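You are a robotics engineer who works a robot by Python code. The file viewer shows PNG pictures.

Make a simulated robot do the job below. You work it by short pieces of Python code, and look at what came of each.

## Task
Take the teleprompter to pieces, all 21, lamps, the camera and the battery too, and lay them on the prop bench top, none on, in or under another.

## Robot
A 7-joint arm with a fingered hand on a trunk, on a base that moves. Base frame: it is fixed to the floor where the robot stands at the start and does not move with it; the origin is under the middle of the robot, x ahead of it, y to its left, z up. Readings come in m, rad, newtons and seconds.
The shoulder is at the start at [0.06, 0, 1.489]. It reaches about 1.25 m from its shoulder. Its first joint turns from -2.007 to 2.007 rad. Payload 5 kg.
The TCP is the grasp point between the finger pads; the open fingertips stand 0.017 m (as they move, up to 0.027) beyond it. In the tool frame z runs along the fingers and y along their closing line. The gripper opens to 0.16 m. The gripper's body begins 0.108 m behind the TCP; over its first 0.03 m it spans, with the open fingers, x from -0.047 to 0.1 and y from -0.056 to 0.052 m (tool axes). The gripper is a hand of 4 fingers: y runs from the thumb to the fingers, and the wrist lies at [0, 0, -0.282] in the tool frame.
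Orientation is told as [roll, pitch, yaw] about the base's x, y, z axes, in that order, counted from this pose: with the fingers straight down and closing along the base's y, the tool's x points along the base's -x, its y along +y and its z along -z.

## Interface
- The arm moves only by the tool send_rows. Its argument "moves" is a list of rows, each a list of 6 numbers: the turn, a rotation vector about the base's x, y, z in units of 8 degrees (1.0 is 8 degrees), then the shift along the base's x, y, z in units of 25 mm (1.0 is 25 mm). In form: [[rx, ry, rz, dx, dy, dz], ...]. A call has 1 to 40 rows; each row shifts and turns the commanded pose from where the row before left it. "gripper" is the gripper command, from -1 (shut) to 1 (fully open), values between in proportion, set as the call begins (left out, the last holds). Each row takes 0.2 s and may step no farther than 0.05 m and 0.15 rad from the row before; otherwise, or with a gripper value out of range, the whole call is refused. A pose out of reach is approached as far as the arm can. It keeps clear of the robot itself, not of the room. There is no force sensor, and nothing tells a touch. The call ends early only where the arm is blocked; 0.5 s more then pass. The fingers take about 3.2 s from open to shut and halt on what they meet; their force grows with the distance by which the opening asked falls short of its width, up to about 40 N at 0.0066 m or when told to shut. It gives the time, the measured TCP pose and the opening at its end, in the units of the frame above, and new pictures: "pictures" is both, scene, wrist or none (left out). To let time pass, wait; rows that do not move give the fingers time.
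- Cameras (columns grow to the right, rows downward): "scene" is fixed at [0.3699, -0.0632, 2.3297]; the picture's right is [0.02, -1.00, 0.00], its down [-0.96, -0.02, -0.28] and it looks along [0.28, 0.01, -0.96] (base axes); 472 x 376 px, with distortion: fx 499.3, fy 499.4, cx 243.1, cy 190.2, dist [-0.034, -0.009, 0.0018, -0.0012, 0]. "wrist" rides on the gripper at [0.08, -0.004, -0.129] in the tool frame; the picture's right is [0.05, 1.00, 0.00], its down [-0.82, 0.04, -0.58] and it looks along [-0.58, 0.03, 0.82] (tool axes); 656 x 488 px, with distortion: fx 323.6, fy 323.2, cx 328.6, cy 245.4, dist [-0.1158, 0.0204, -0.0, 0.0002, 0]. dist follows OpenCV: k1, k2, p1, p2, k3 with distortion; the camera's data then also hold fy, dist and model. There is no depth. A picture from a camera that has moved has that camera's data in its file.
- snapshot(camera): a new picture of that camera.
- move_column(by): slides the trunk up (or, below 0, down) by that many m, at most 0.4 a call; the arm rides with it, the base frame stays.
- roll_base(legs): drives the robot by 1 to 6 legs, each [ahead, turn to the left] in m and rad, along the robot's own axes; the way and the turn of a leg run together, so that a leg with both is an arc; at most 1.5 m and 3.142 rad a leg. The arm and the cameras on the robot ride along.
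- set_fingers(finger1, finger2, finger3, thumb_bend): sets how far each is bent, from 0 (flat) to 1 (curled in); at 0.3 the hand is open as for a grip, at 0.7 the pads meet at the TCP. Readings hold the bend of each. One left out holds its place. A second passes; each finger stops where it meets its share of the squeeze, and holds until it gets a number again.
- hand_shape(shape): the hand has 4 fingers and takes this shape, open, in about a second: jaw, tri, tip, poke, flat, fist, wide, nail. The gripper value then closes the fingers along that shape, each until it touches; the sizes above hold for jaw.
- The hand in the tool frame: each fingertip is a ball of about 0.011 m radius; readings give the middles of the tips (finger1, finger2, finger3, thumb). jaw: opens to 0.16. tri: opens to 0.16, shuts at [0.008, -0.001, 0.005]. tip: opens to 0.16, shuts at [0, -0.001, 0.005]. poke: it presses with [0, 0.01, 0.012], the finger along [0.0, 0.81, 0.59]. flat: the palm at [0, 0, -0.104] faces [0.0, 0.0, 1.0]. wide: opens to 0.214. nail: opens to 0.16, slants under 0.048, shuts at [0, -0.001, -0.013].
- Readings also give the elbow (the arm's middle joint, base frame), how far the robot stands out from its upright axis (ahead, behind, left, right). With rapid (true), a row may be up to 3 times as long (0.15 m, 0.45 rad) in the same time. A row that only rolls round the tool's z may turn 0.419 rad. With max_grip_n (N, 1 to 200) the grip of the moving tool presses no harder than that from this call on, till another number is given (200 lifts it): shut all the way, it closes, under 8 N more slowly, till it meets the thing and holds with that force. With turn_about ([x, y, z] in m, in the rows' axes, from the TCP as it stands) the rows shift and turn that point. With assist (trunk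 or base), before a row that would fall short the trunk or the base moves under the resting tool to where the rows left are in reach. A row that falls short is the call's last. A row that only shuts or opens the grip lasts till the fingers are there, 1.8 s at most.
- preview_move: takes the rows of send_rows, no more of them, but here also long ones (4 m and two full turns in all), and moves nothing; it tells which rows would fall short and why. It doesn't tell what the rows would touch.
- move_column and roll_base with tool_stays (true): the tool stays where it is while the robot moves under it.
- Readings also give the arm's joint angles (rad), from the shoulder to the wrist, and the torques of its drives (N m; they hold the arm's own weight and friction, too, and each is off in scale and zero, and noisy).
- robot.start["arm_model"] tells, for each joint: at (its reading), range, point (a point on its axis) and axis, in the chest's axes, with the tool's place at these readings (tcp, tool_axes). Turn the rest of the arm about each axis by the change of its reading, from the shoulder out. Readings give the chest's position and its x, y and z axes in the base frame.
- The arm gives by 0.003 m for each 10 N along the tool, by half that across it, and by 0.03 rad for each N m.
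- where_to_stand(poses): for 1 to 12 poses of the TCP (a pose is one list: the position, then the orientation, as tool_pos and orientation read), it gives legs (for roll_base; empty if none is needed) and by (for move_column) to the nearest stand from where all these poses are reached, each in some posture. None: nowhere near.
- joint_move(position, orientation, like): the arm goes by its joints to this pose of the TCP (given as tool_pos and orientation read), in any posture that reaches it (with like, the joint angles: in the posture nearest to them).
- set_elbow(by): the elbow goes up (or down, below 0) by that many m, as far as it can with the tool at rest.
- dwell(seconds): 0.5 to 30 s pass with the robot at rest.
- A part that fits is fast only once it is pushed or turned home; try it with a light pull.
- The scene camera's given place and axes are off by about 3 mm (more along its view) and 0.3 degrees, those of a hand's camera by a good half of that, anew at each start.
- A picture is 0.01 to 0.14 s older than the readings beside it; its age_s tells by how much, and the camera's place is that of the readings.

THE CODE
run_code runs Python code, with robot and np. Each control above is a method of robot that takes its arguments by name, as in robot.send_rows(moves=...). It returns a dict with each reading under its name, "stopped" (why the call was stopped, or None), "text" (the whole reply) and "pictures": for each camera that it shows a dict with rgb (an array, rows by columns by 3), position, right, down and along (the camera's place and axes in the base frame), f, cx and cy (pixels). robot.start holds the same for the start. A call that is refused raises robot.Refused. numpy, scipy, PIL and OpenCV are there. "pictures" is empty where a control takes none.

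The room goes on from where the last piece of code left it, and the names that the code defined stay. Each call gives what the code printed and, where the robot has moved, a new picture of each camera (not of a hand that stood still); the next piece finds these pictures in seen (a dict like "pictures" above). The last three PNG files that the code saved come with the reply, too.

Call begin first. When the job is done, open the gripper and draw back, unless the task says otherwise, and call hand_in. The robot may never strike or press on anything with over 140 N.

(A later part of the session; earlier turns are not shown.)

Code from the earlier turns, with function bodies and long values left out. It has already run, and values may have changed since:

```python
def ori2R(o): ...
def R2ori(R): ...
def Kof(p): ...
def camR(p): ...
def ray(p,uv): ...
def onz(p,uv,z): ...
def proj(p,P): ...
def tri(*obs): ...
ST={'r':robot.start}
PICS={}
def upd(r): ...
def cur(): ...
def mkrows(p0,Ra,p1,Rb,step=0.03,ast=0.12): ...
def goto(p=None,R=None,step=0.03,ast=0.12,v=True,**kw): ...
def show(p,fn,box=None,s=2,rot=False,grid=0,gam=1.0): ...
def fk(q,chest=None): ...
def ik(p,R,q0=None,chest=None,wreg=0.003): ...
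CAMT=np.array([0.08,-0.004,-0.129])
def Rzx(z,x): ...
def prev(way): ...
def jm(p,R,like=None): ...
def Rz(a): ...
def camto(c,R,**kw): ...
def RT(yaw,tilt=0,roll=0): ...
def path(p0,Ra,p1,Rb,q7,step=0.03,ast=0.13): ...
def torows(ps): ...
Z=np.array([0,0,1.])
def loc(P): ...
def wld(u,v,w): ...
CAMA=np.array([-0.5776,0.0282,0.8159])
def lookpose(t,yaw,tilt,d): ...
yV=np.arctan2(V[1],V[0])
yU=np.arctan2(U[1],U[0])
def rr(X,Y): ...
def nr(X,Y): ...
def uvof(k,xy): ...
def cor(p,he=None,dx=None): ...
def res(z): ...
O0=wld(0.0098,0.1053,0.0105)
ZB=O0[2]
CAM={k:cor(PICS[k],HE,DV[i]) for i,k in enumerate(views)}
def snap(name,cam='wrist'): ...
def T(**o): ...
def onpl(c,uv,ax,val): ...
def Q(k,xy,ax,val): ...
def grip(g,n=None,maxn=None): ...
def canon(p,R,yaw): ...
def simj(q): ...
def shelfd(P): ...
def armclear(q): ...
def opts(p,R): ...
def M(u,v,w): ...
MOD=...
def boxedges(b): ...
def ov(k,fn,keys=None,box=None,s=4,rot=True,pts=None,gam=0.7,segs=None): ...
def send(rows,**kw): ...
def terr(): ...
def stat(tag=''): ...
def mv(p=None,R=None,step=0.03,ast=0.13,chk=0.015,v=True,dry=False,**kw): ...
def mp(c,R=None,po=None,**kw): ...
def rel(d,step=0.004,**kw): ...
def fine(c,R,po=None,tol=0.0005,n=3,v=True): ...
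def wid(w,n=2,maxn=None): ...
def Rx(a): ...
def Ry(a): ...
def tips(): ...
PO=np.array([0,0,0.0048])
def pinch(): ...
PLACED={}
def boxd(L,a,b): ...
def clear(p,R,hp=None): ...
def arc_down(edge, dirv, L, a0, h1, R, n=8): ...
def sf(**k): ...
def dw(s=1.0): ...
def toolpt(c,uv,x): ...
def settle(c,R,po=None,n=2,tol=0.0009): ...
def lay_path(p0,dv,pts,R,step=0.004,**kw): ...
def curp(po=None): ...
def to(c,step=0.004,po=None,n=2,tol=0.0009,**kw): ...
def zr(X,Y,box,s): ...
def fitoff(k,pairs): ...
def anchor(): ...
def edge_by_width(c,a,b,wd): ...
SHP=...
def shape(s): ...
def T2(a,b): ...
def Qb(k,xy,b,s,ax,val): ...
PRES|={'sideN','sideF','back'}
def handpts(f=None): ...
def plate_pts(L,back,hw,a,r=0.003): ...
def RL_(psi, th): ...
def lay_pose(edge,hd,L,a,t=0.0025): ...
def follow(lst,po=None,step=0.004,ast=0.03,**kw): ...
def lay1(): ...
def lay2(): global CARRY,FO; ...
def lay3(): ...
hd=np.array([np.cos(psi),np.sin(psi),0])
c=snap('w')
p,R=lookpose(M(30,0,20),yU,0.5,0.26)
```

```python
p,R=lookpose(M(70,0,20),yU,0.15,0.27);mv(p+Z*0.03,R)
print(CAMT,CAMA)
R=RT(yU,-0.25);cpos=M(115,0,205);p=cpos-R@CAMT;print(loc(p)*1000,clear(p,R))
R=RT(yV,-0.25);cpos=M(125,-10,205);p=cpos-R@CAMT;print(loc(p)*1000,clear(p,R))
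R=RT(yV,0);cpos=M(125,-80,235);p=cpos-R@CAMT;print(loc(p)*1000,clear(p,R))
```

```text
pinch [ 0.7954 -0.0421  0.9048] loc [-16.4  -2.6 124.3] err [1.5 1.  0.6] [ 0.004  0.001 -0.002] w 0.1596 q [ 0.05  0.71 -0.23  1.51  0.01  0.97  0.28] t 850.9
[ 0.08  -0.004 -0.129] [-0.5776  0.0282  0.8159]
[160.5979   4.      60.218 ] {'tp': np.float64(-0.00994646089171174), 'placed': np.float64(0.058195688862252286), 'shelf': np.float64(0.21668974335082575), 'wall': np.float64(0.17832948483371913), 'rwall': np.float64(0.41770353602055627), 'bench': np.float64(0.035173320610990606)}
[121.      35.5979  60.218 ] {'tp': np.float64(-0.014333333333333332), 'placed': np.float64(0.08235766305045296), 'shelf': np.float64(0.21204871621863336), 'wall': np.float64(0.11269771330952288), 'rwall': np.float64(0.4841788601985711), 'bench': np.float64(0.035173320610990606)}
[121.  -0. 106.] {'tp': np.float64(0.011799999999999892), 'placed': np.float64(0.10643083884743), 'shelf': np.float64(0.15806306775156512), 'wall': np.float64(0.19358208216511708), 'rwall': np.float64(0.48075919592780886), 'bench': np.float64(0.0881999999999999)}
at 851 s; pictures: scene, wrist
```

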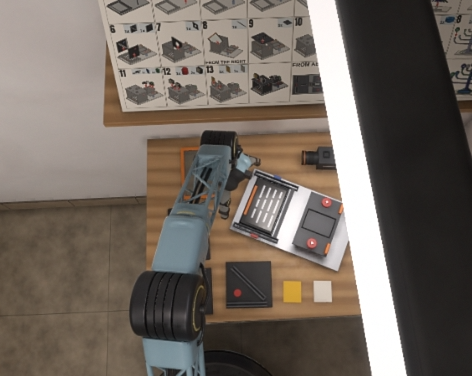

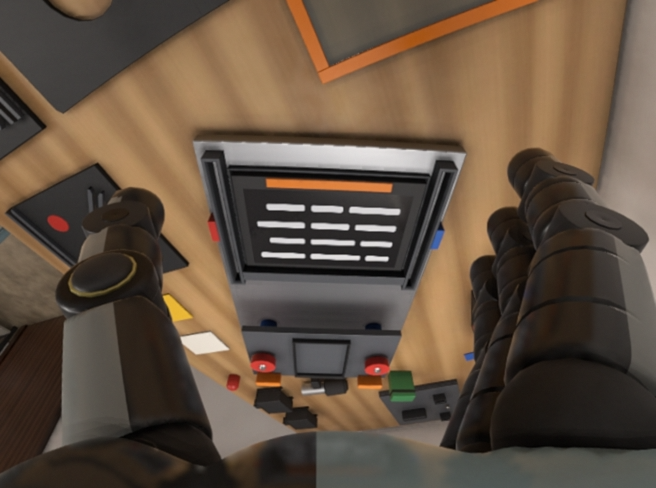

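```python
mp(M(60,0,125),RT(yV,0));wid(0.115,5)
mp(M(80,0,60),step=0.012,chk=0.01);snap('t4');print(tips())
show(CAM['t4'],'a.png',box=(170,10,500,290),s=3.5,grid=20,gam=0.55)
```

```text
pinch [ 0.7701 -0.1174  0.9067] loc [ 63.    0.3 126.2] err [3.  0.2 1.7] [-0.001  0.001  0.003] w 0.1596 q [ 0.52  0.66  0.22  1.59 -0.17  0.91 -1.3 ] t 854.0
 pinch [ 0.7625 -0.1357  0.8397] loc [82.8 -0.3 59.2] err [ 2.2 -0.3 -0.3] [ 0.002  0.003 -0.002] w 0.1157 q [ 0.53  0.74  0.2   1.63 -0.19  0.8  -1.31] t 858.4
[[ 13.9 -30.2  58.6]
 [ 14.9  -0.3  57.5]
 [ 14.1  29.9  58. ]
 [153.5  -0.3  60.9]]
at 858 s; pictures: scene, wrist, a.png
```

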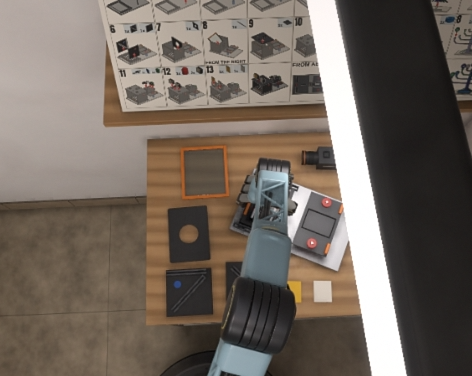

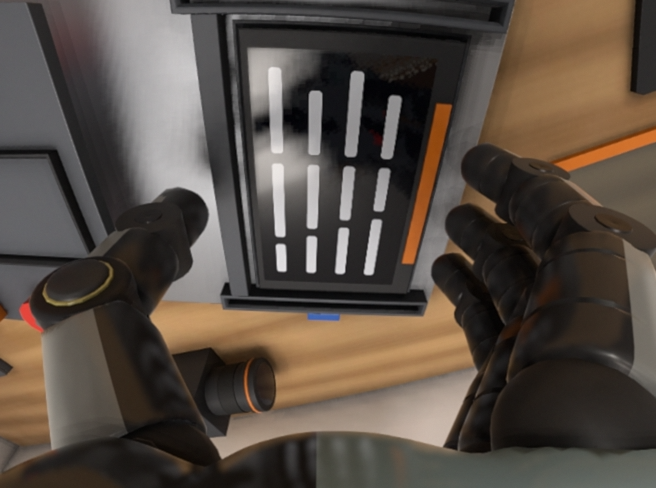

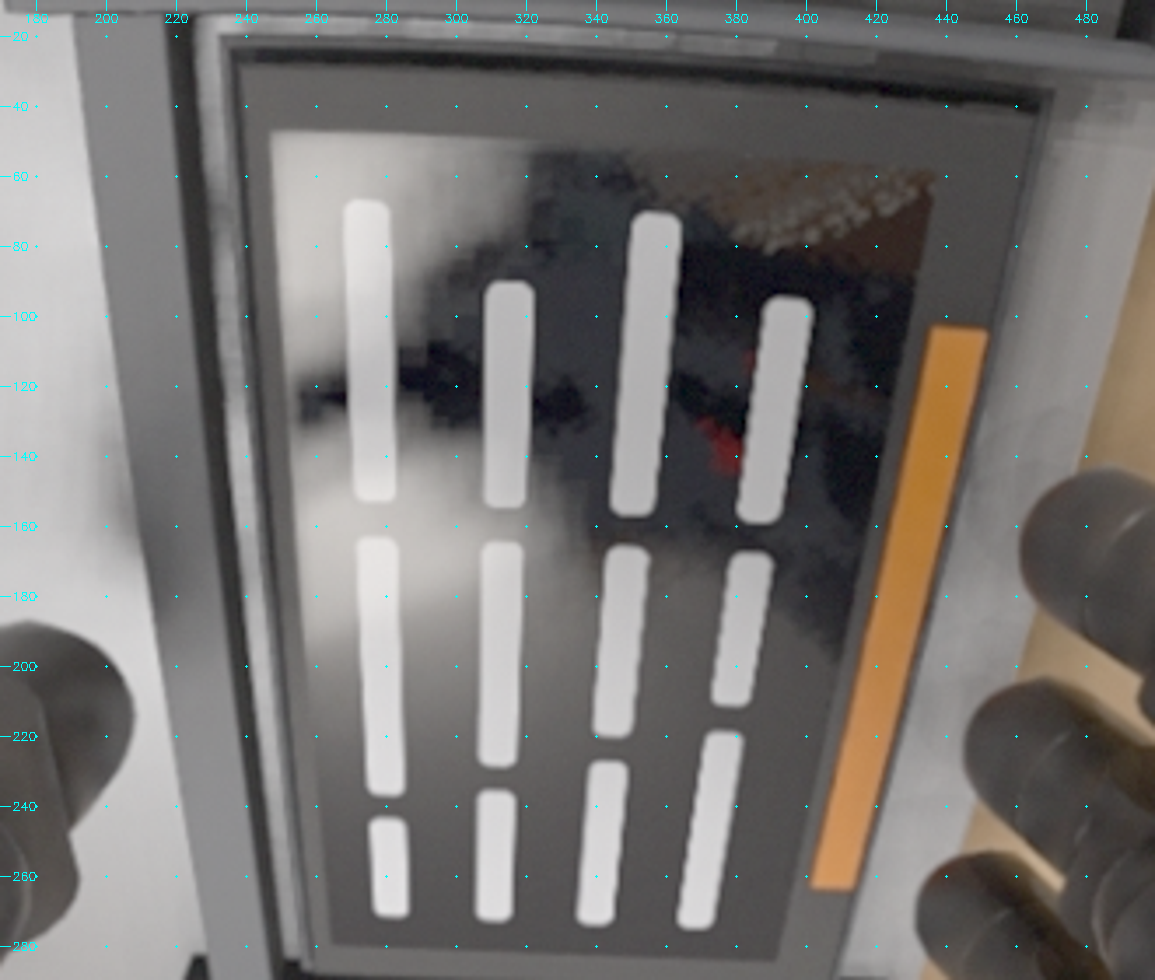

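```python
def T(*o):
    X,e=tri(*[(CAM[k],uv) for k,uv in o]);return np.round(loc(X)*1000,1),e
print('tab -u-v',T(('t4',(465.5,42)),('t1',(422.5,125)),('t2',(234.5,176.5)),('t3',(227.5,239))))
print('tab +u-v',T(('t4',(238,28.5)),('t1',(267.5,116.5)),('n1',(299.5,71)),('f1',(142,171))))
print('tab -u+v',T(('t2',(428,185)),('t3',(425.5,246.5)),('f1',(302,54))))
print('rim -u-v',T(('t4',(471,35)),('t1',(427,120.5)),('t2',(231.5,171.5)),('t3',(222.5,231))))
print('rim +u-v',T(('t4',(233,19.5)),('n1',(304,66))))
print('bar',T(('t4',(452,103.5)),('t1',(412.5,159.5)),('t2',(268,179.5)),('t3',(262.5,243.5)),('f1',(145.5,54)),('n1',(273,177.5))))
print('scr',T(('t4',(247,47)),('t1',(274,128.5)),('f1',(148,167.5)),('n1',(291,75))))
print('base corner',T(('t1',(466,77.5)),('t2',(195,142.5)),('t3',(182.5,210.5))))
print('groove top corner',T(('t1',(457,101.5)),('t2',(203.5,160.5)),('t3',(194.5,231.5))))
def lineV(*o):
    A=[];b=[]
    for k,uv in o:
        c,d=ray(CAM[k],uv);c=loc(c);d=loc(O0+d);n=np.array([d[2],-d[0]]);n/=np.linalg.norm(n);A.append(n);b.append(n@c[[0,2]])
    x=np.linalg.lstsq(np.array(A),np.array(b),rcond=None)[0];return np.round(x*1000,1),np.round((np.array(A)@x-b)*1000,1)
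print('sill in top',lineV(('t4',(217.5,30)),('t4',(240,220)),('t2',(326,274.5)),('t3',(326,290.5)),('f1',(220,180)),('n1',(210,61.5)),('t1',(253.5,115))))
print('sill out top',lineV(('t4',(192.5,30)),('t4',(220,220)),('t2',(326,283.5)),('f1',(220,191)),('n1',(210,46)),('t1',(236,115))))
print('sill in bot',lineV(('t4',(226,30)),('f1',(220,175)),('t1',(257,115)),('n1',(210,61.5))))
print('rim -u top',lineV(('t2',(330,174.5)),('t3',(326,234)),('t4',(466,60))),'rim -u bottom',lineV(('t2',(330,171.5)),('t3',(326,229.5)),('f1',(210,47))))
```

```text
tab -u-v (array([ 22.5, -78.4,  25.2]), [0.0019, 0.0013, 0.0017, 0.0013])
tab +u-v (array([126.8, -78.6,  22.1]), [0.0011, 0.0004, 0.001, 0.0007])
tab -u+v (array([22.8, 76.6, 26.1]), [0.0007, 0.0005, 0.001])
rim -u-v (array([ 19.2, -81.2,  21.6]), [0.0022, 0.0002, 0.0024, 0.0014])
rim +u-v (array([130.7, -82.6,  10.7]), [0.0005, 0.0005])
bar (array([ 23.4, -50.8,  26.9]), [0.002, 0.0013, 0.001, 0.0011, 0.0008, 0.0012])
scr (array([122.9, -70.8,  23.6]), [0.0013, 0.0006, 0.0005, 0.0013])
base corner (array([   0.3, -108.1,   13.9]), [0.0018, 0.0007, 0.0011])
groove top corner (array([  7.2, -98.4,  27.9]), [0.0019, 0.0012, 0.0011])
sill in top (array([134.3,  27.2]), array([-0.3, -1.6,  0.7, -0.3,  0.7,  0.6,  0.2]))
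sill out top (array([145.8,  28.9]), array([-1. , -1.5,  1.1,  0.3,  1.6, -0.3]))
sill in bot (array([133.9,  16.8]), array([-1. ,  0.3,  0.6,  0. ]))
rim -u top (array([18.7, 21.9]), array([ 1.9, -1.6, -1. ])) rim -u bottom (array([19.8, 16.5]), array([ 1.4, -0.8, -0.8]))
at 858 s; pictures: none, as the robot has not moved
```

```python
print(SHP.keys())
mp(M(80,0,130),step=0.015,chk=0.01)
MOD['tab']=(7,153,-99,99,12,27);MOD['plate']=(196,304,-88,88,12,64);MOD['tabN']=(294,302,-83,-50,60,77);MOD['tabF']=(294,302,50,83,60,77)
PRES|={'tabN','tabF','ringN','ringF'}
mp(M(200,-50,150));shape('tip');wid(0.05,8)
print(ST['r']['fingertips'])
mp(M(250.3,-68.5,125),RT(yV-0.5,0));snap('r1')
ov('r1','a.png',['ringN','ringF','tabN','tabF'],box=(100,0,500,400),s=2.5,rot=False,gam=0.6)
```

```text
dict_keys(['tip', 'jaw', 'wide', 'nail', 'tri'])
 pinch [ 0.7644 -0.1366  0.9124] loc [ 83.    1.8 131.9] err [2.4 1.8 2.4] [ 0.002  0.003 -0.002] w 0.1157 q [ 0.52  0.65  0.19  1.59 -0.14  0.91 -1.35] t 859.9
 pinch [ 0.6777 -0.2344  0.9327] loc [205.1 -44.7 152.2] err [4.5 5.3 2.7] [ 0.004  0.004 -0.002] w 0.1157 q [ 0.54  0.53 -0.04  1.73  0.03  0.87 -1.65] t 861.3
[[0.0301, 0.1229, -0.0129], [-0.0006, 0.0344, 0.0061], [-0.03, 0.1249, -0.0145], [0.0005, -0.0371, 0.0042]]
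 pinch [ 0.6427 -0.2708  0.9061] loc [251.5 -64.6 125.6] err [1.2 3.8 0.9] [ 0.001  0.006 -0.007] w 0.0501 q [ 0.5   0.55 -0.18  1.79  0.13  0.81 -1.3 ] t 867.5
at 867 s; pictures: scene, wrist, a.png
```

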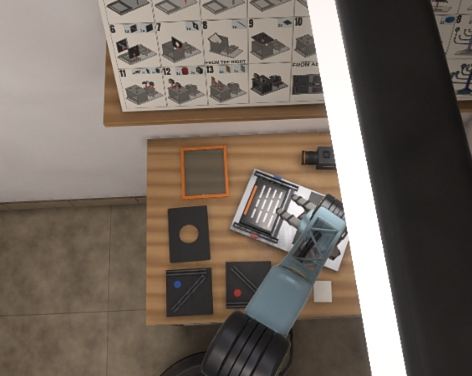

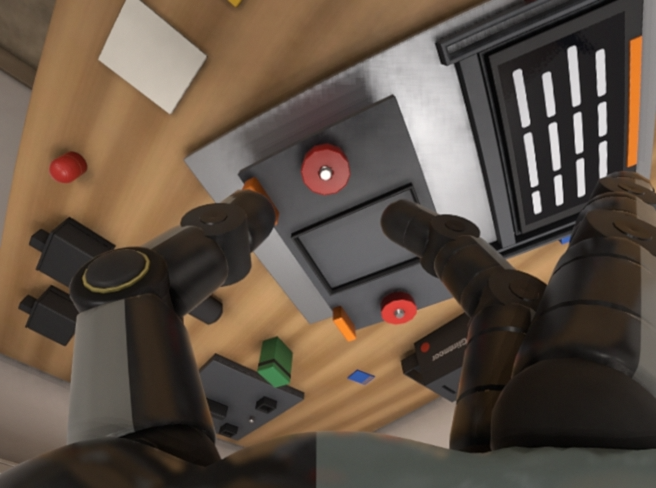

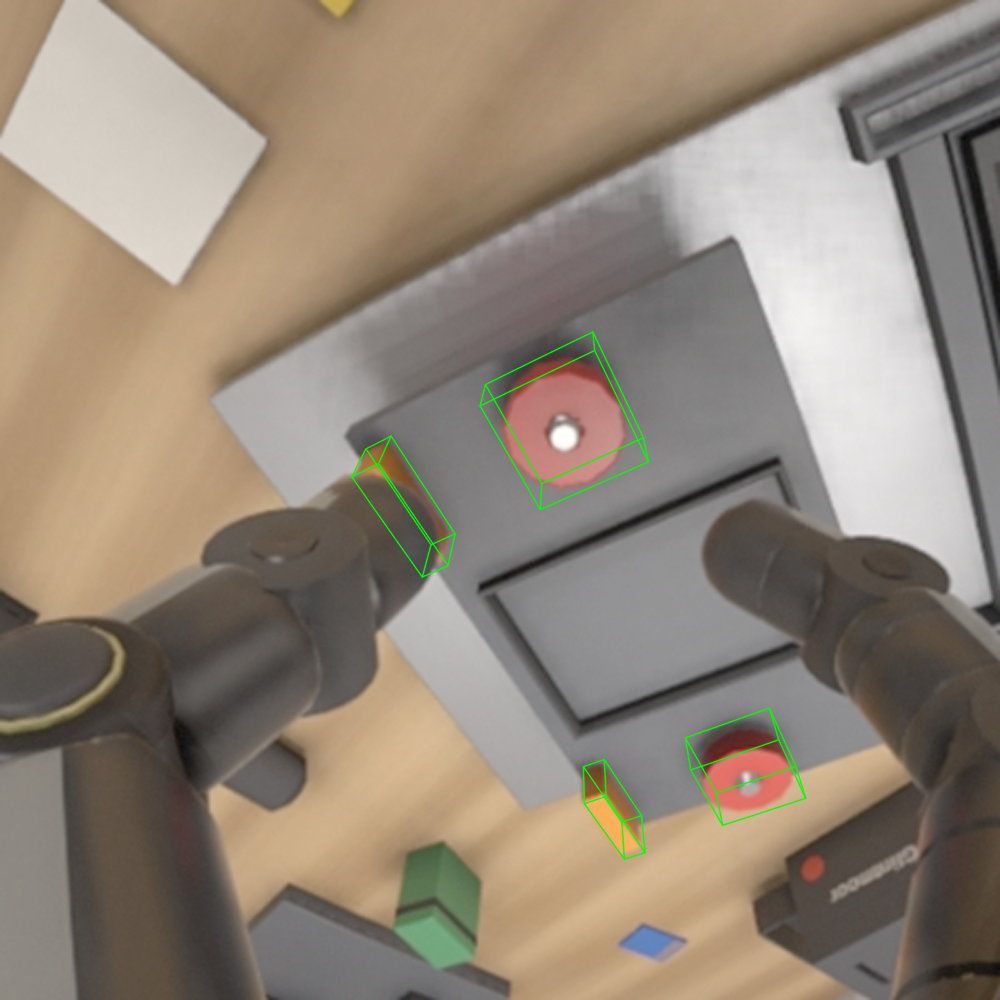

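```python
c=CAM['r1'];print(loc(onz(c,(325.7,170.5),ZB+0.072))*1000)
PRES.discard('ringN');wid(0.038,4)
to(M(250.3,-68.5,95),step=0.006)
print([k for k in ST['r'] if k not in('text','pictures')])
snap('r2');show(CAM['r2'],'a.png',box=(200,100,460,320),s=4,gam=0.6);print(tips(),clear(*cur()))
```

```text
[249.8692 -69.0206  72.    ]
to pinch [ 0.6382 -0.268   0.8753] loc [250.5 -69.8  94.8] err [ 1.6 -0.2  1.4] [ 0.001  0.008 -0.003] w 0.0373 q [ 0.51  0.58 -0.17  1.82  0.14  0.75 -1.31] t 871.6
['stopped', 'clock', 'tool_pos', 'orientation', 'gripper_width', 'shape', 'bend', 'fingertips', 'joint angles', 'joint torques', 'elbow', "joints allow a turn about the tool's z of", 'trunk travel left (down, up)', 'robot x, y, heading', 'stands out', 'chest position', 'chest axes']
[[127.3 -35.3 116.2]
 [225.7 -56.5  93.7]
 [156.3  16.9 115.4]
 [277.7 -84.4  95.9]] {'tp': np.float64(0.011973951791356944), 'placed': np.float64(0.10881126272022547), 'shelf': np.float64(0.19709332515234818), 'wall': np.float64(0.25952425074131263), 'rwall': np.float64(0.42227477232405314), 'bench': np.float64(0.08288791869369928)}
at 872 s; pictures: scene, wrist, a.png
```

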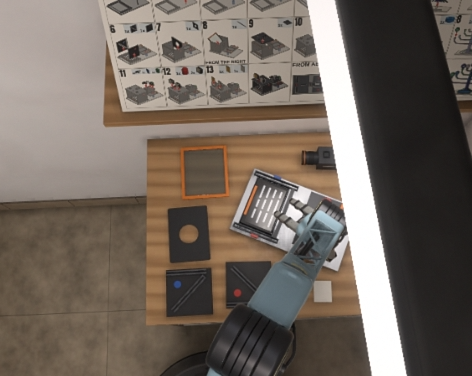

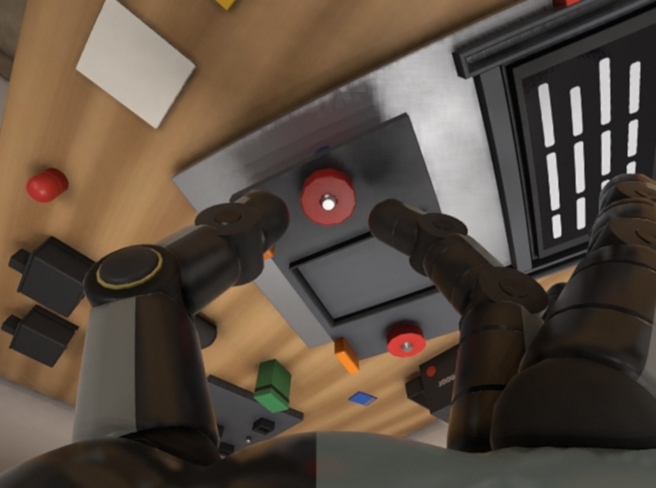

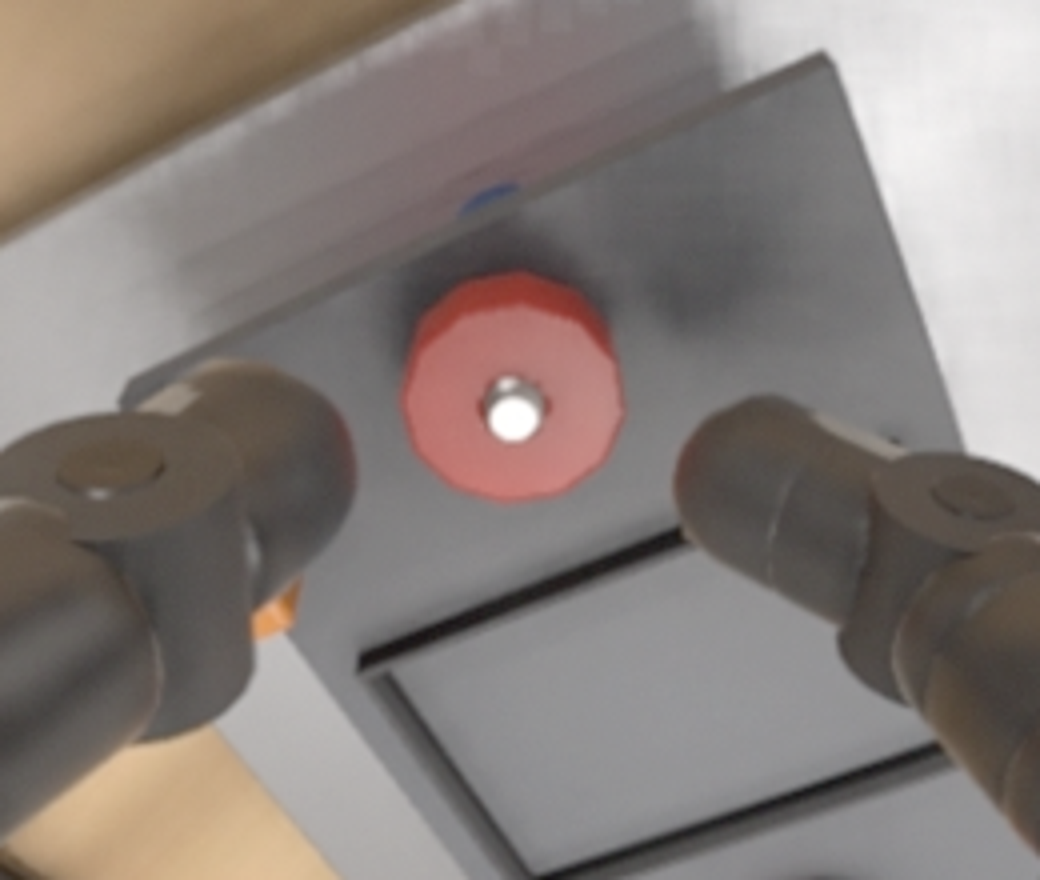

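```python
to(M(250.1,-68.8,79),step=0.004)
def rep():
    r=ST['r'];print('pz %.1f cmd %.1f'%(loc(curp())[2]*1000,loc(ST['cmd'][0]+ST['cmd'][1]@PO)[2]*1000),np.round(np.array(r['fingertips'])[[1,3]]*1000,1).tolist(),np.round(r['joint torques'],1))
rep()
for i in range(4):
    rel(-Z*0.0015,v=False);dw(0.5);rep()
```

```text
to pinch [ 0.6392 -0.2675  0.8589] loc [249.6 -69.   78.4] err [ 2.5 -0.1  1.9] [ 0.001  0.008 -0.003] w 0.0373 q [ 0.52  0.6  -0.16  1.82  0.14  0.73 -1.31] t 873.4
pz 78.9 cmd 77.0 [[0.9, 28.6, 6.6], [0.2, -30.4, 4.0]] [  2.6 -37.4  -9.3 -17.3   0.    0.2  -0.2]
pz 77.5 cmd 75.5 [[0.9, 28.6, 6.6], [0.2, -30.4, 4.0]] [  3.1 -37.   -7.3 -17.7   0.2   0.1  -0.3]
pz 76.6 cmd 74.0 [[0.9, 28.6, 6.6], [0.2, -30.4, 4.0]] [  2.8 -36.5  -9.  -15.    0.    0.3  -0.4]
pz 74.4 cmd 72.5 [[0.9, 28.6, 6.6], [0.2, -30.4, 4.0]] [  3.3 -36.6  -9.1 -15.3   0.2   0.2  -0.5]
pz 74.0 cmd 71.0 [[0.9, 28.6, 6.6], [0.2, -30.4, 4.0]] [  2.5 -34.   -9.5 -15.9   0.1   0.   -0.4]
at 877 s; pictures: scene, wrist
```

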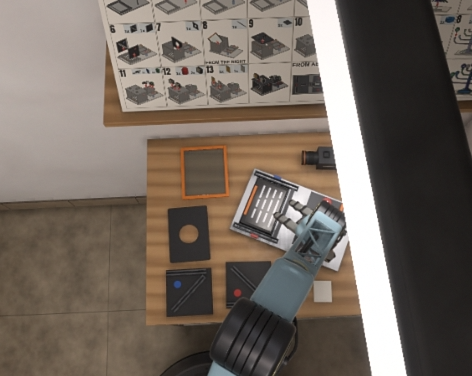

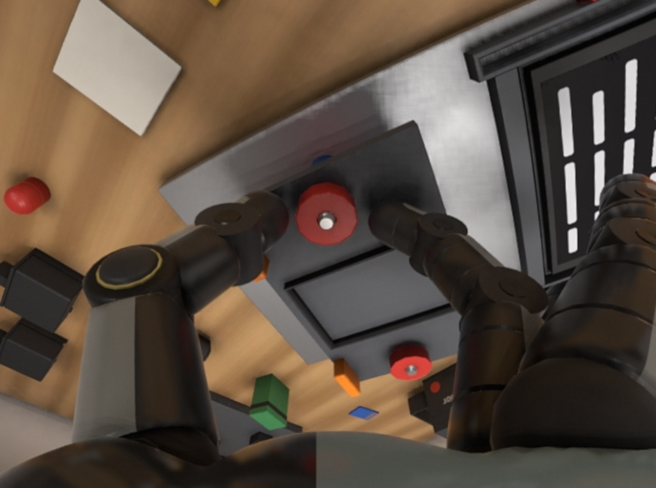

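```python
rel(Z*0.0012,v=False);r=grip(-1,8,10);stat();rep()
snap('w');show(CAM['w'],'a.png',box=(200,100,460,320),s=3,gam=0.6)
rel(Z*0.008,step=0.002);rep()
```

```text
pinch [ 0.6398 -0.2698  0.8544] loc [251.6 -67.7  73.9] err [3.2 1.4 2. ] [ 0.002  0.002 -0.003] w 0.0258 q [ 0.52  0.61 -0.16  1.82  0.14  0.72 -1.31] t 880.3
pz 74.2 cmd 72.2 [[0.0, 21.1, 5.8], [0.3, -25.2, 4.4]] [  2.  -37.2  -7.4 -18.1   0.4  -0.1  -0.2]
 pinch [ 0.6397 -0.268   0.8636] loc [249.9 -68.4  83.1] err [1.2 0.9 1.5] [ 0.001  0.006 -0.004] w 0.0202 q [ 0.52  0.6  -0.16  1.82  0.14  0.74 -1.31] t 881.8
pz 81.7 cmd 80.2 [[0.6, 15.2, 4.5], [-0.2, -20.1, 2.2]] [  6.6 -35.4  -9.  -15.6   0.2  -0.1  -0.8]
at 882 s; pictures: scene, wrist, a.png
```

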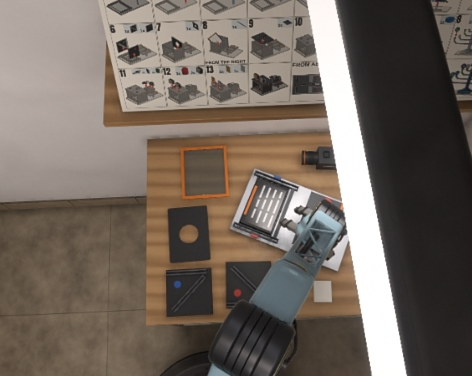

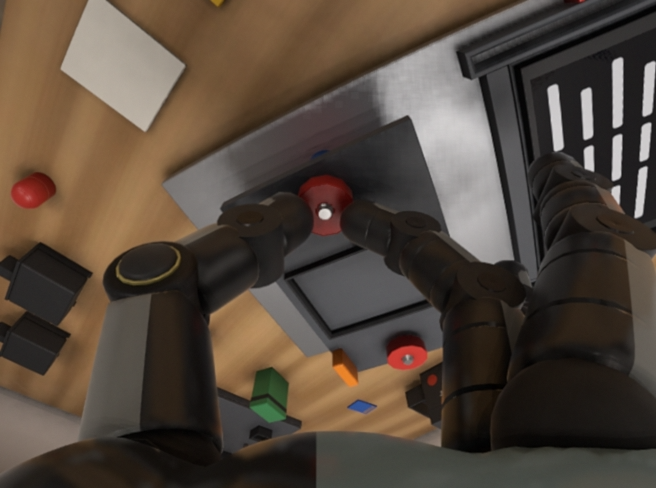

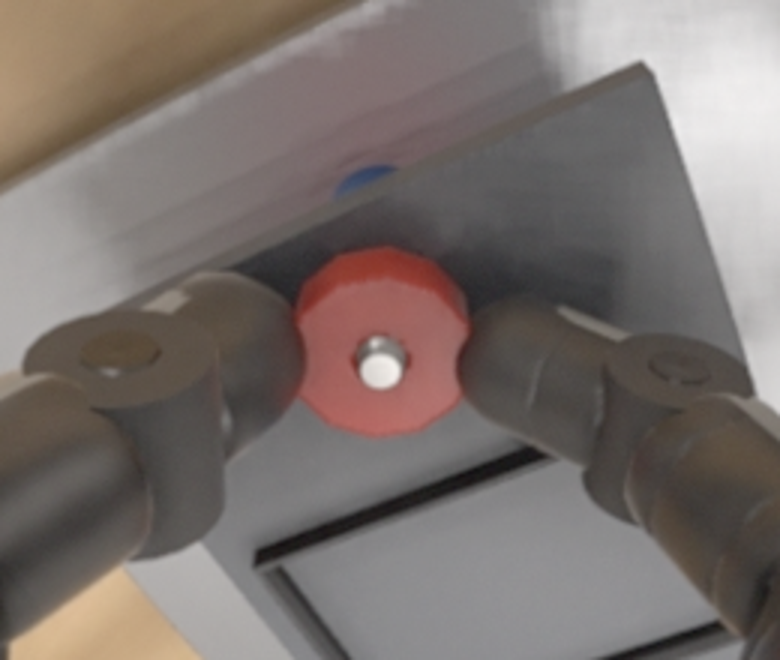

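```python
wid(0.04,5);rel(Z*0.015,step=0.005);snap('r3')
show(CAM['r3'],'a.png',box=(280,150,380,240),s=9,grid=10,gam=0.6)
show(CAM['r3'],'b.png',box=(370,300,450,380),s=10,grid=10,gam=0.6)
show(CAM['t3'],'c.png',box=(240,300,410,365),s=7,grid=10,gam=0.6)
```

```text
pinch [ 0.6417 -0.2681  0.8772] loc [249.3 -66.5  96.7] err [1.1 2.  2.2] [ 0.001  0.006 -0.004] w 0.039 q [ 0.52  0.58 -0.16  1.81  0.14  0.76 -1.31] t 884.7
at 885 s; pictures: scene, wrist, a.png, b.png, c.png
```

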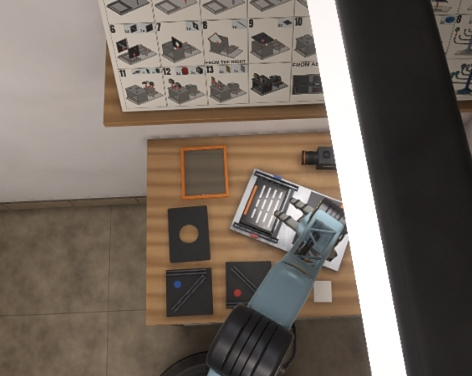

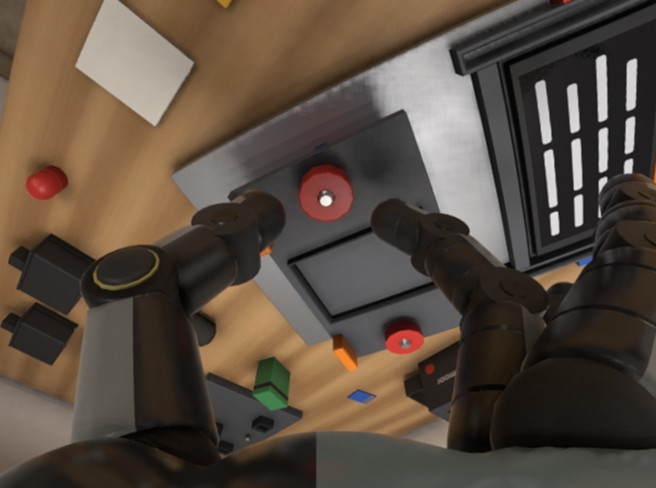

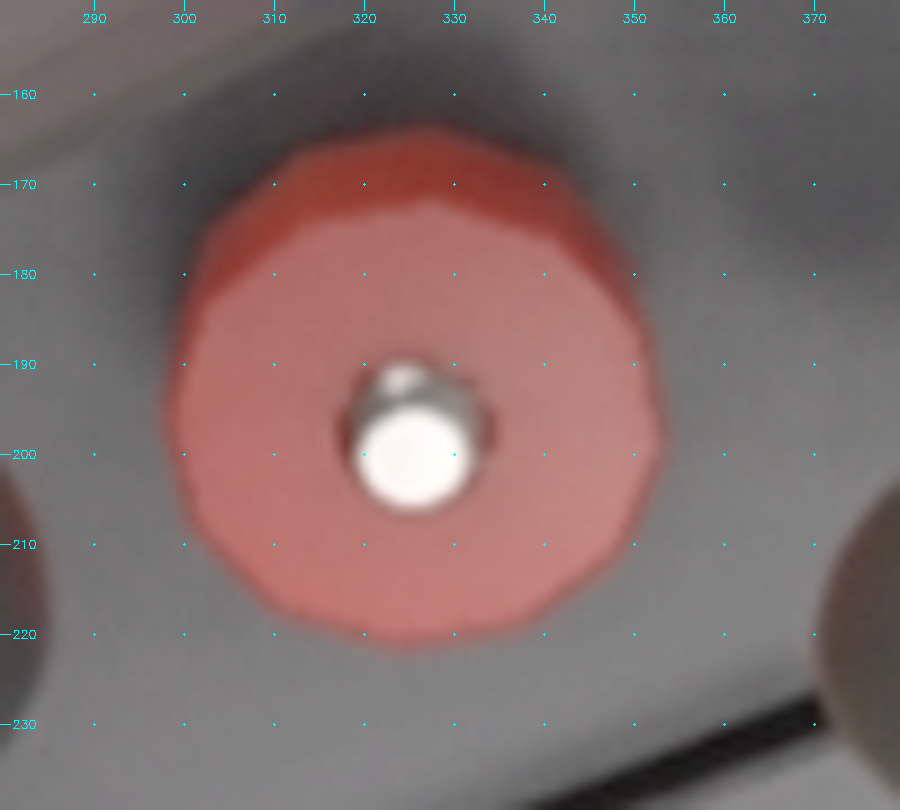

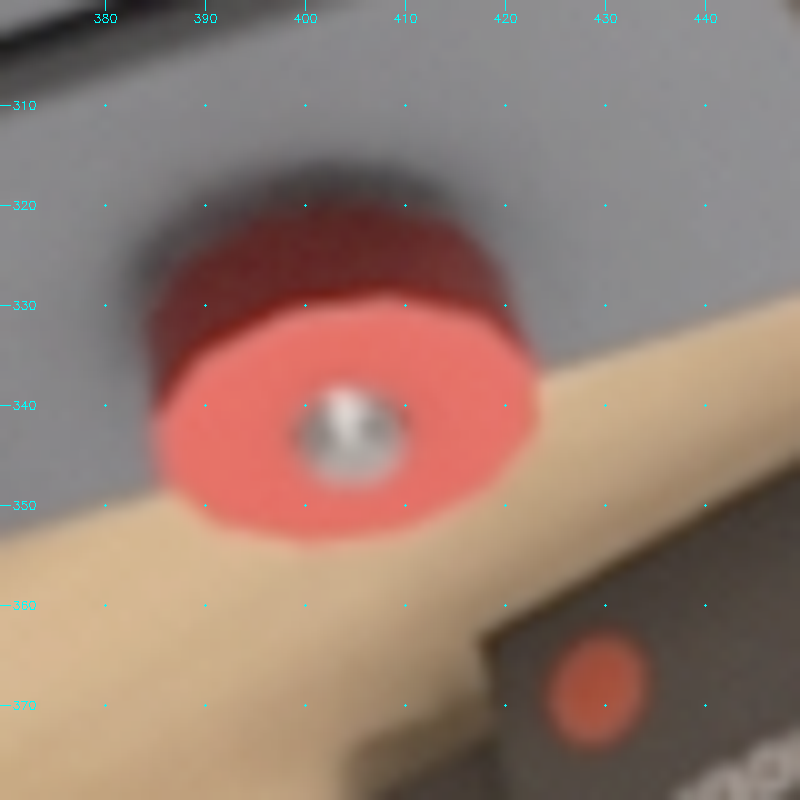

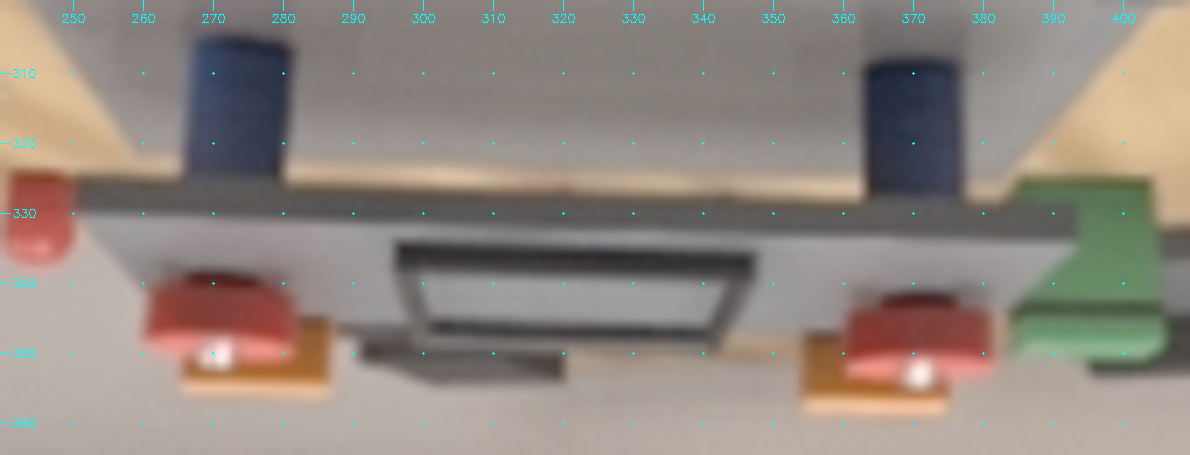

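```python
print(list(PICS.keys()))
ims=[]
for k,p in PICS.items():
    if abs(p['along'][2])<0.6: print(k,np.round(p['position'],2),np.round(p['along'],2),p['rgb'].shape)
```

```text
['a', 'b', 'c', 'c2', 'p00', 'p0', 'q1', 'q2', 'q3', 'q4', 'd', 'v1', 'v2', 'v3', 'v4', 'v5', 'v6', 'h', 'h_tip4', 'h_tip10', 'h_nail4', 'h_nail10', 'h_jaw4', 'h_jaw10', 'sh', 'g1', 'g2', 'g3', 'g4', 'g5', 'g6', 'g7', 'r0', 'r1', 'g8', 'w1', 'b1', 'w2', 's1', 's', 'w', 'n1', 'f1', 't1', 't2', 't3', 't4', 'r2', 'r3']
b [ 0.46 -0.11  1.31] [ 0.94  0.03 -0.35] (488, 656, 3)
p0 [0.49 0.01 1.63] [ 0.96 -0.03 -0.27] (488, 656, 3)
q1 [0.67 0.08 1.66] [ 0.88 -0.03 -0.48] (488, 656, 3)
q2 [ 0.68 -0.06  1.66] [ 0.87 -0.03 -0.49] (488, 656, 3)
q3 [ 0.64 -0.06  1.59] [ 0.87 -0.03 -0.48] (488, 656, 3)
q4 [0.64 0.08 1.6 ] [ 0.87 -0.03 -0.49] (488, 656, 3)
v1 [0.88 0.22 1.06] [-0.3  -0.87 -0.4 ] (488, 656, 3)
v2 [0.64 0.22 1.09] [ 0.33 -0.83 -0.44] (488, 656, 3)
v3 [0.46 0.02 1.09] [ 0.82 -0.38 -0.44] (488, 656, 3)
v4 [ 0.37 -0.22  1.01] [ 0.9  -0.17 -0.4 ] (488, 656, 3)
v5 [ 0.45 -0.46  1.06] [ 0.71  0.46 -0.53] (488, 656, 3)
h_tip4 [0.51 0.08 1.63] [ 0.67  0.47 -0.57] (488, 656, 3)
h_tip10 [0.51 0.08 1.63] [ 0.67  0.47 -0.57] (488, 656, 3)
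h_nail4 [0.51 0.08 1.63] [ 0.67  0.47 -0.57] (488, 656, 3)
h_nail10 [0.51 0.08 1.63] [ 0.67  0.47 -0.57] (488, 656, 3)
h_jaw4 [0.51 0.08 1.63] [ 0.67  0.47 -0.57] (488, 656, 3)
h_jaw10 [0.51 0.08 1.63] [ 0.67  0.47 -0.57] (488, 656, 3)
sh [0.52 0.05 1.34] [0.59 0.57 0.57] (488, 656, 3)
g1 [0.55 0.24 0.96] [ 0.62 -0.61 -0.49] (488, 656, 3)
g4 [ 0.77 -0.38  0.93] [ 0.97  0.06 -0.24] (488, 656, 3)
g8 [ 0.82 -0.35  0.97] [ 0.36 -0.82 -0.44] (488, 656, 3)
t3 [0.86 0.13 0.92] [-0.29 -0.85 -0.44] (488, 656, 3)
at 885 s; pictures: none, as the robot has not moved
```

```python
show(PICS['q1'],'a.png',s=2,rot=True);show(PICS['q2'],'b.png',s=2,rot=True);show(PICS['h_nail4'],'c.png',s=1.6,gam=0.6)
```

```text
at 885 s; pictures: a.png, b.png, c.png
```

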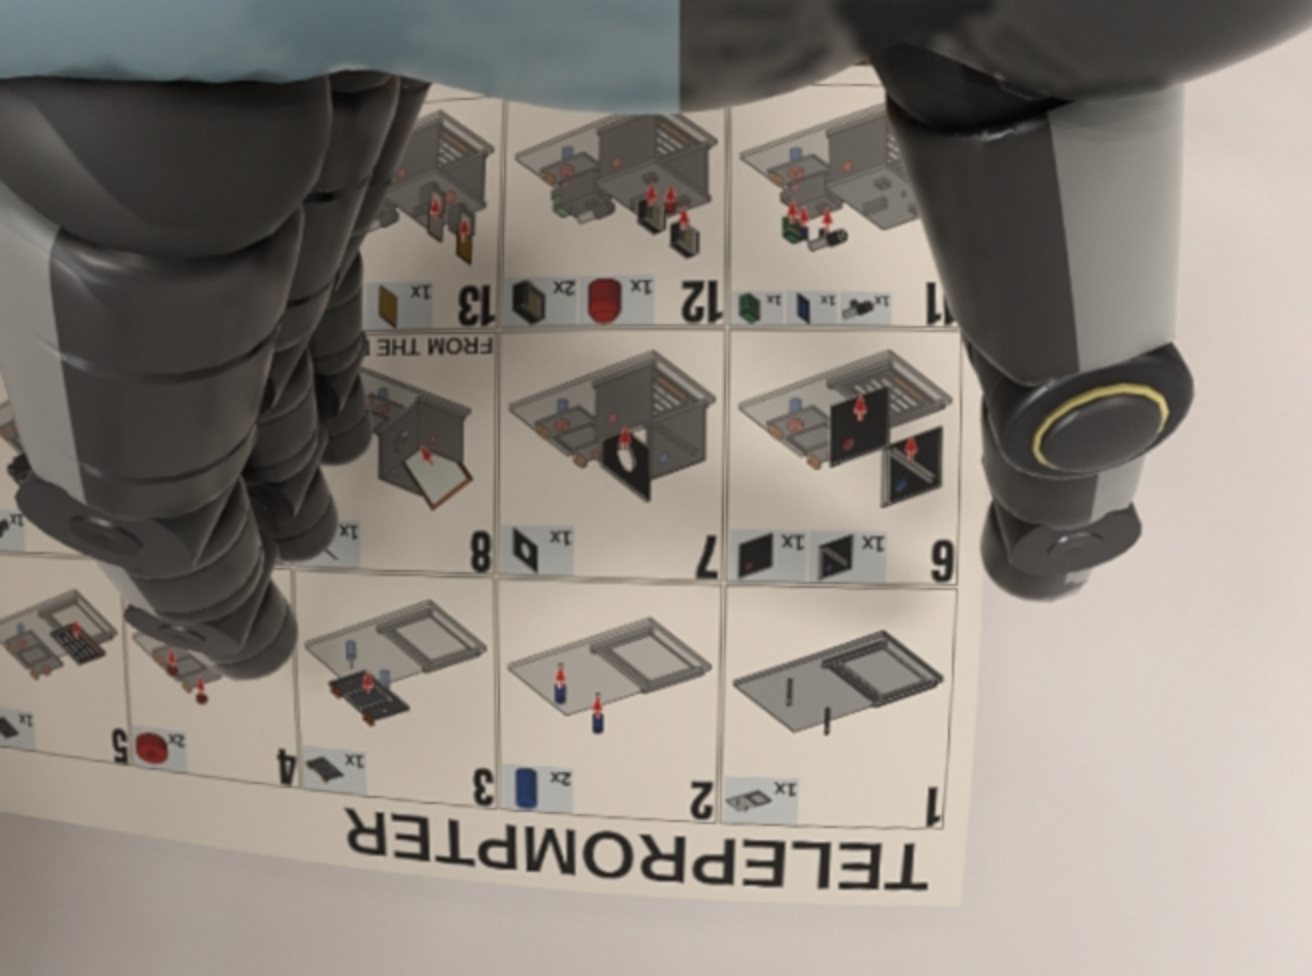

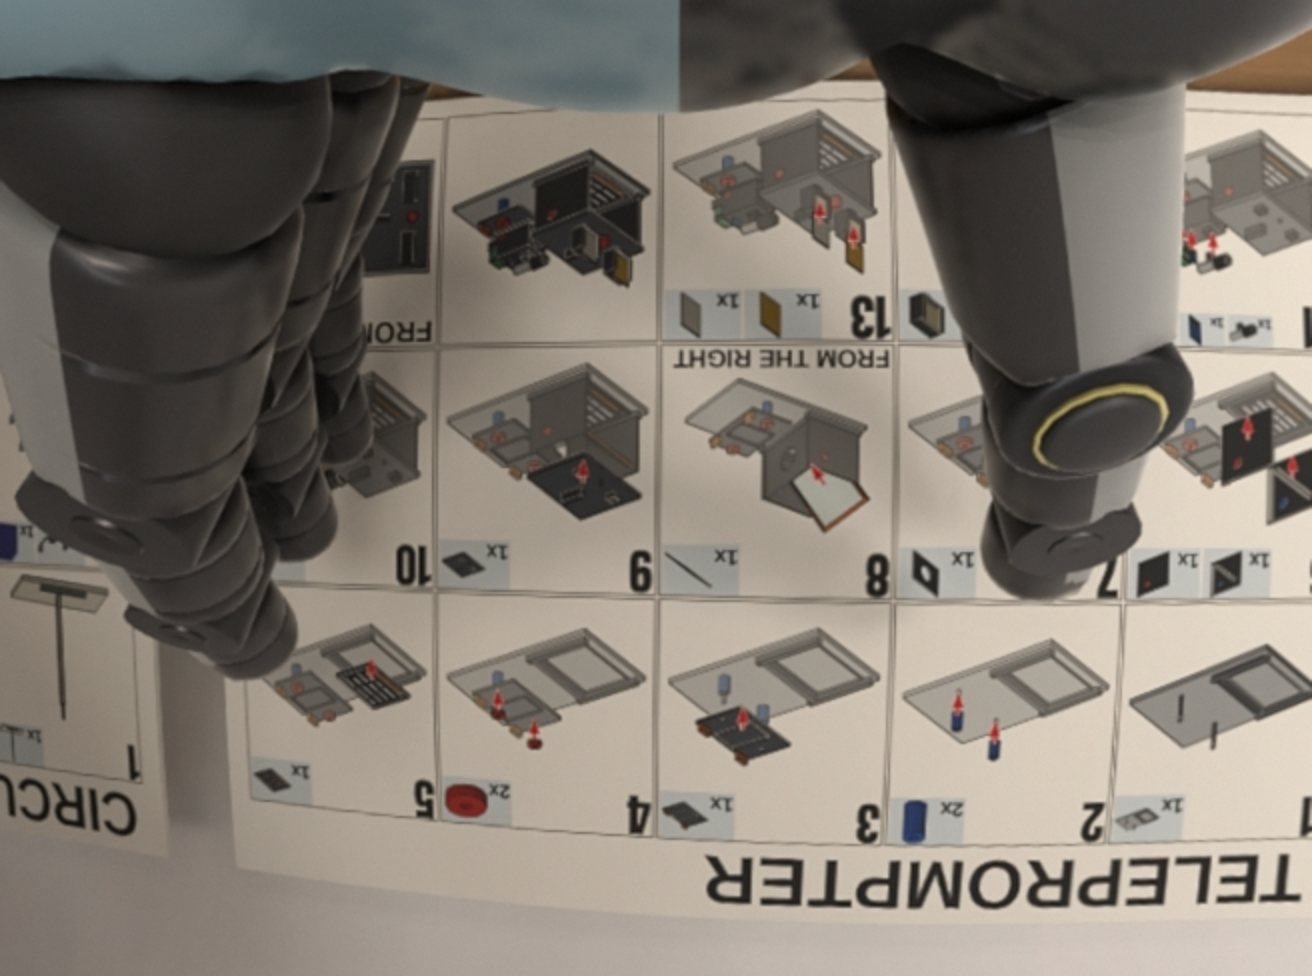

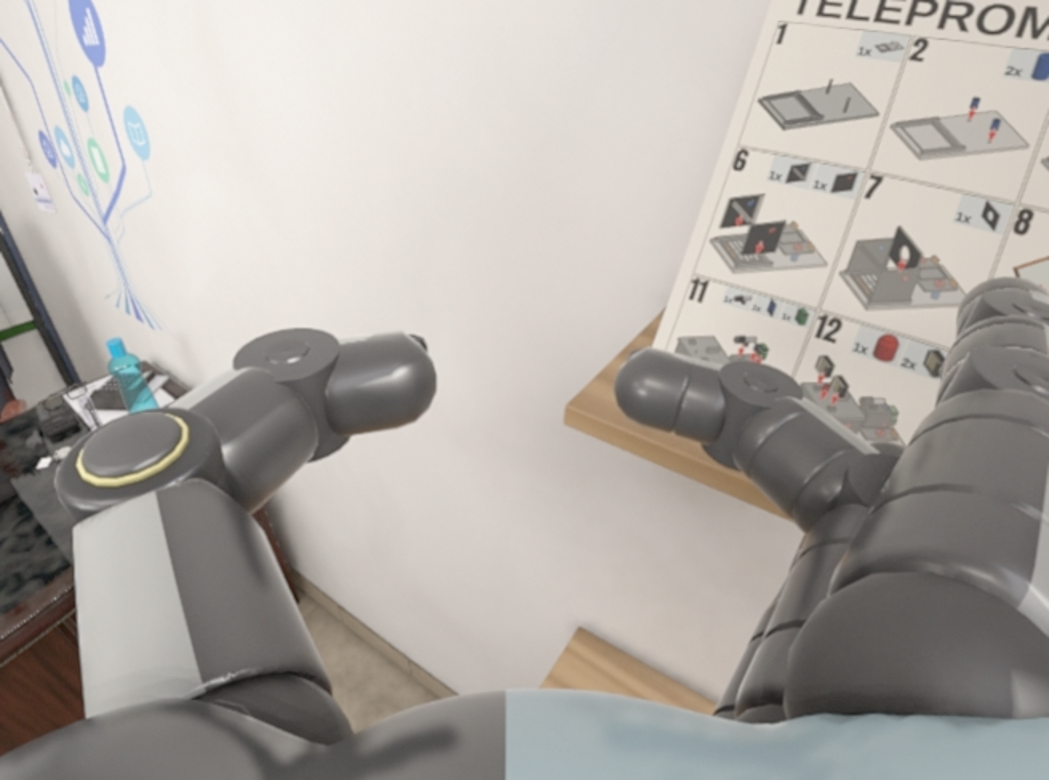

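```python
rel(Z*0.05,step=0.015)
shape('nail')
for w_ in(0.042,0.03):
    wid(w_,10,5);print(w_,ST['r']['gripper_width'],ST['r']['fingertips'])
snap('w');show(CAM['w'],'a.png',box=(150,130,530,330),s=3,gam=0.5)
for i in range(3):
    grip(-1,10,5);print(ST['r']['gripper_width'],ST['r']['fingertips'])
wid(0.04,10);print(ST['r']['gripper_width'],ST['r']['fingertips'])
```

```text
pinch [ 0.6411 -0.2681  0.9276] loc [249.6 -67.1 147.1] err [1.3 1.5 2.6] [ 0.003  0.005 -0.004] w 0.039 q [ 0.51  0.52 -0.17  1.79  0.12  0.84 -1.29] t 885.9
0.042 0.0413 [[0.0303, 0.1237, -0.0141], [0.0001, 0.0311, -0.0117], [-0.0306, 0.1253, -0.0148], [0.0009, -0.0338, -0.0144]]
0.03 0.0296 [[0.0303, 0.1234, -0.0133], [0.0001, 0.0257, -0.0108], [-0.0306, 0.1253, -0.0148], [-0.0002, -0.0276, -0.0143]]
0.0 [[0.0305, 0.1019, 0.0009], [-0.0002, 0.0066, -0.012], [-0.0308, 0.1004, 0.0011], [0.0001, -0.0119, -0.014]]
0.0 [[0.0299, 0.1005, 0.002], [-0.0002, 0.0066, -0.012], [-0.0308, 0.1004, 0.0011], [0.0001, -0.0119, -0.014]]
0.0 [[0.0299, 0.1005, 0.002], [-0.0002, 0.0066, -0.012], [-0.0308, 0.1004, 0.0011], [0.0001, -0.0119, -0.014]]
0.0385 [[0.0299, 0.1248, -0.0148], [0.0001, 0.0293, -0.0107], [-0.03, 0.1252, -0.0156], [-0.0007, -0.0329, -0.0137]]
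at 905 s; pictures: scene, wrist, a.png
```

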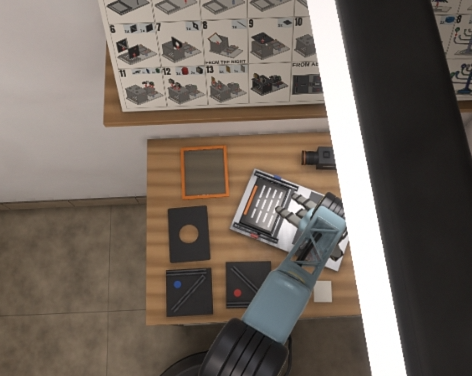

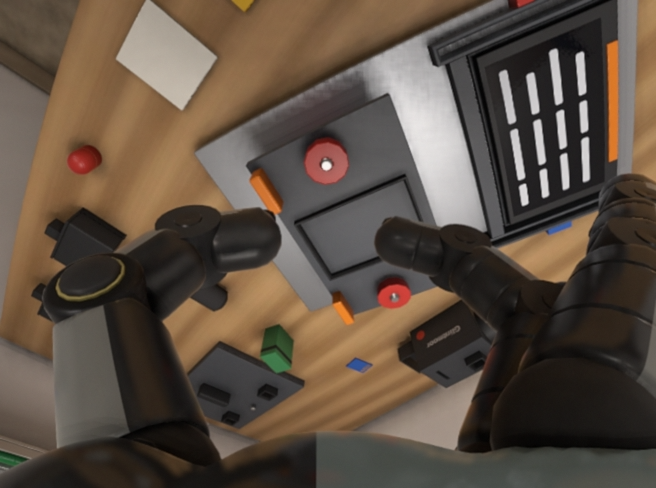

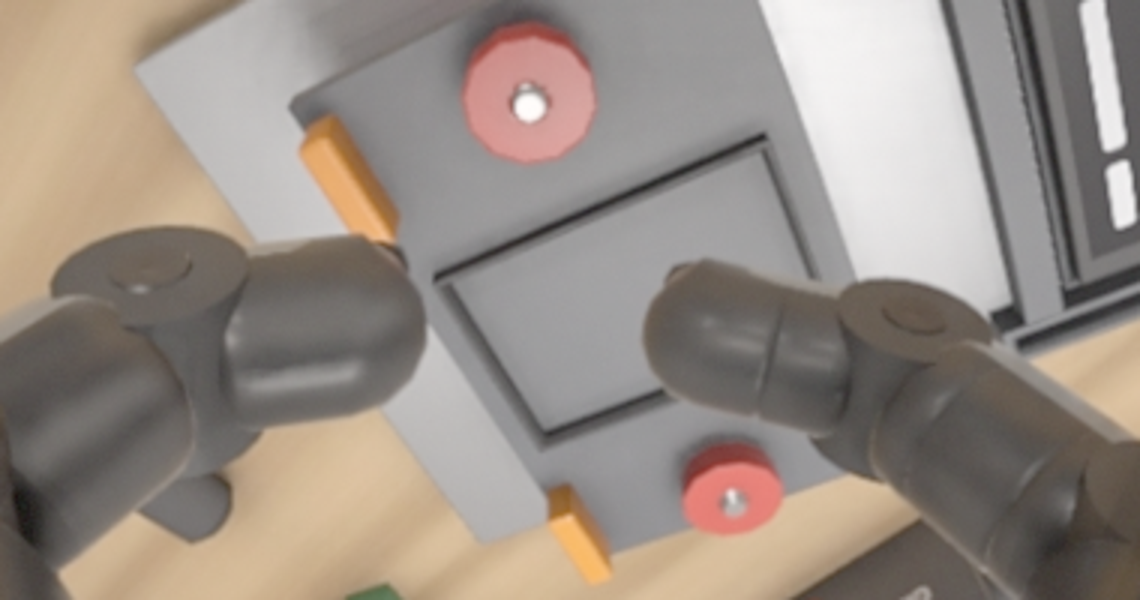

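```python
PN=np.array([0,-0.001,-0.0125])
Rr=RT(yV+0.8,0)
mp(M(250.1,-68.8,130),Rr,po=PN)
wid(0.038,4)
to(M(250.1,-68.8,85),po=PN,step=0.006)
c=snap('r4');print(tips());show(c,'a.png',box=(200,130,460,350),s=4,gam=0.6,grid=20)
```

```text
pinch [ 0.6401 -0.2682  0.9127] loc [250.  -68.  132.2] err [0.5 1.  2.5] [-0.003  0.004 -0.006] w 0.0385 q [ 0.53  0.56 -0.15  1.81  0.12  0.79 -2.59] t 907.6
to pinch [ 0.6389 -0.2686  0.8643] loc [250.8 -68.9  83.8] err [ 2.2  1.6 -0.5] [-0.004  0.004 -0.006] w 0.0377 q [ 0.54  0.62 -0.13  1.83  0.12  0.71 -2.59] t 911.4
[[ 185.  -179.4   86.6]
 [ 230.8  -89.7   82.8]
 [ 142.  -137.7   87.5]
 [ 272.7  -46.2   84.9]]
at 911 s; pictures: scene, wrist, a.png
```

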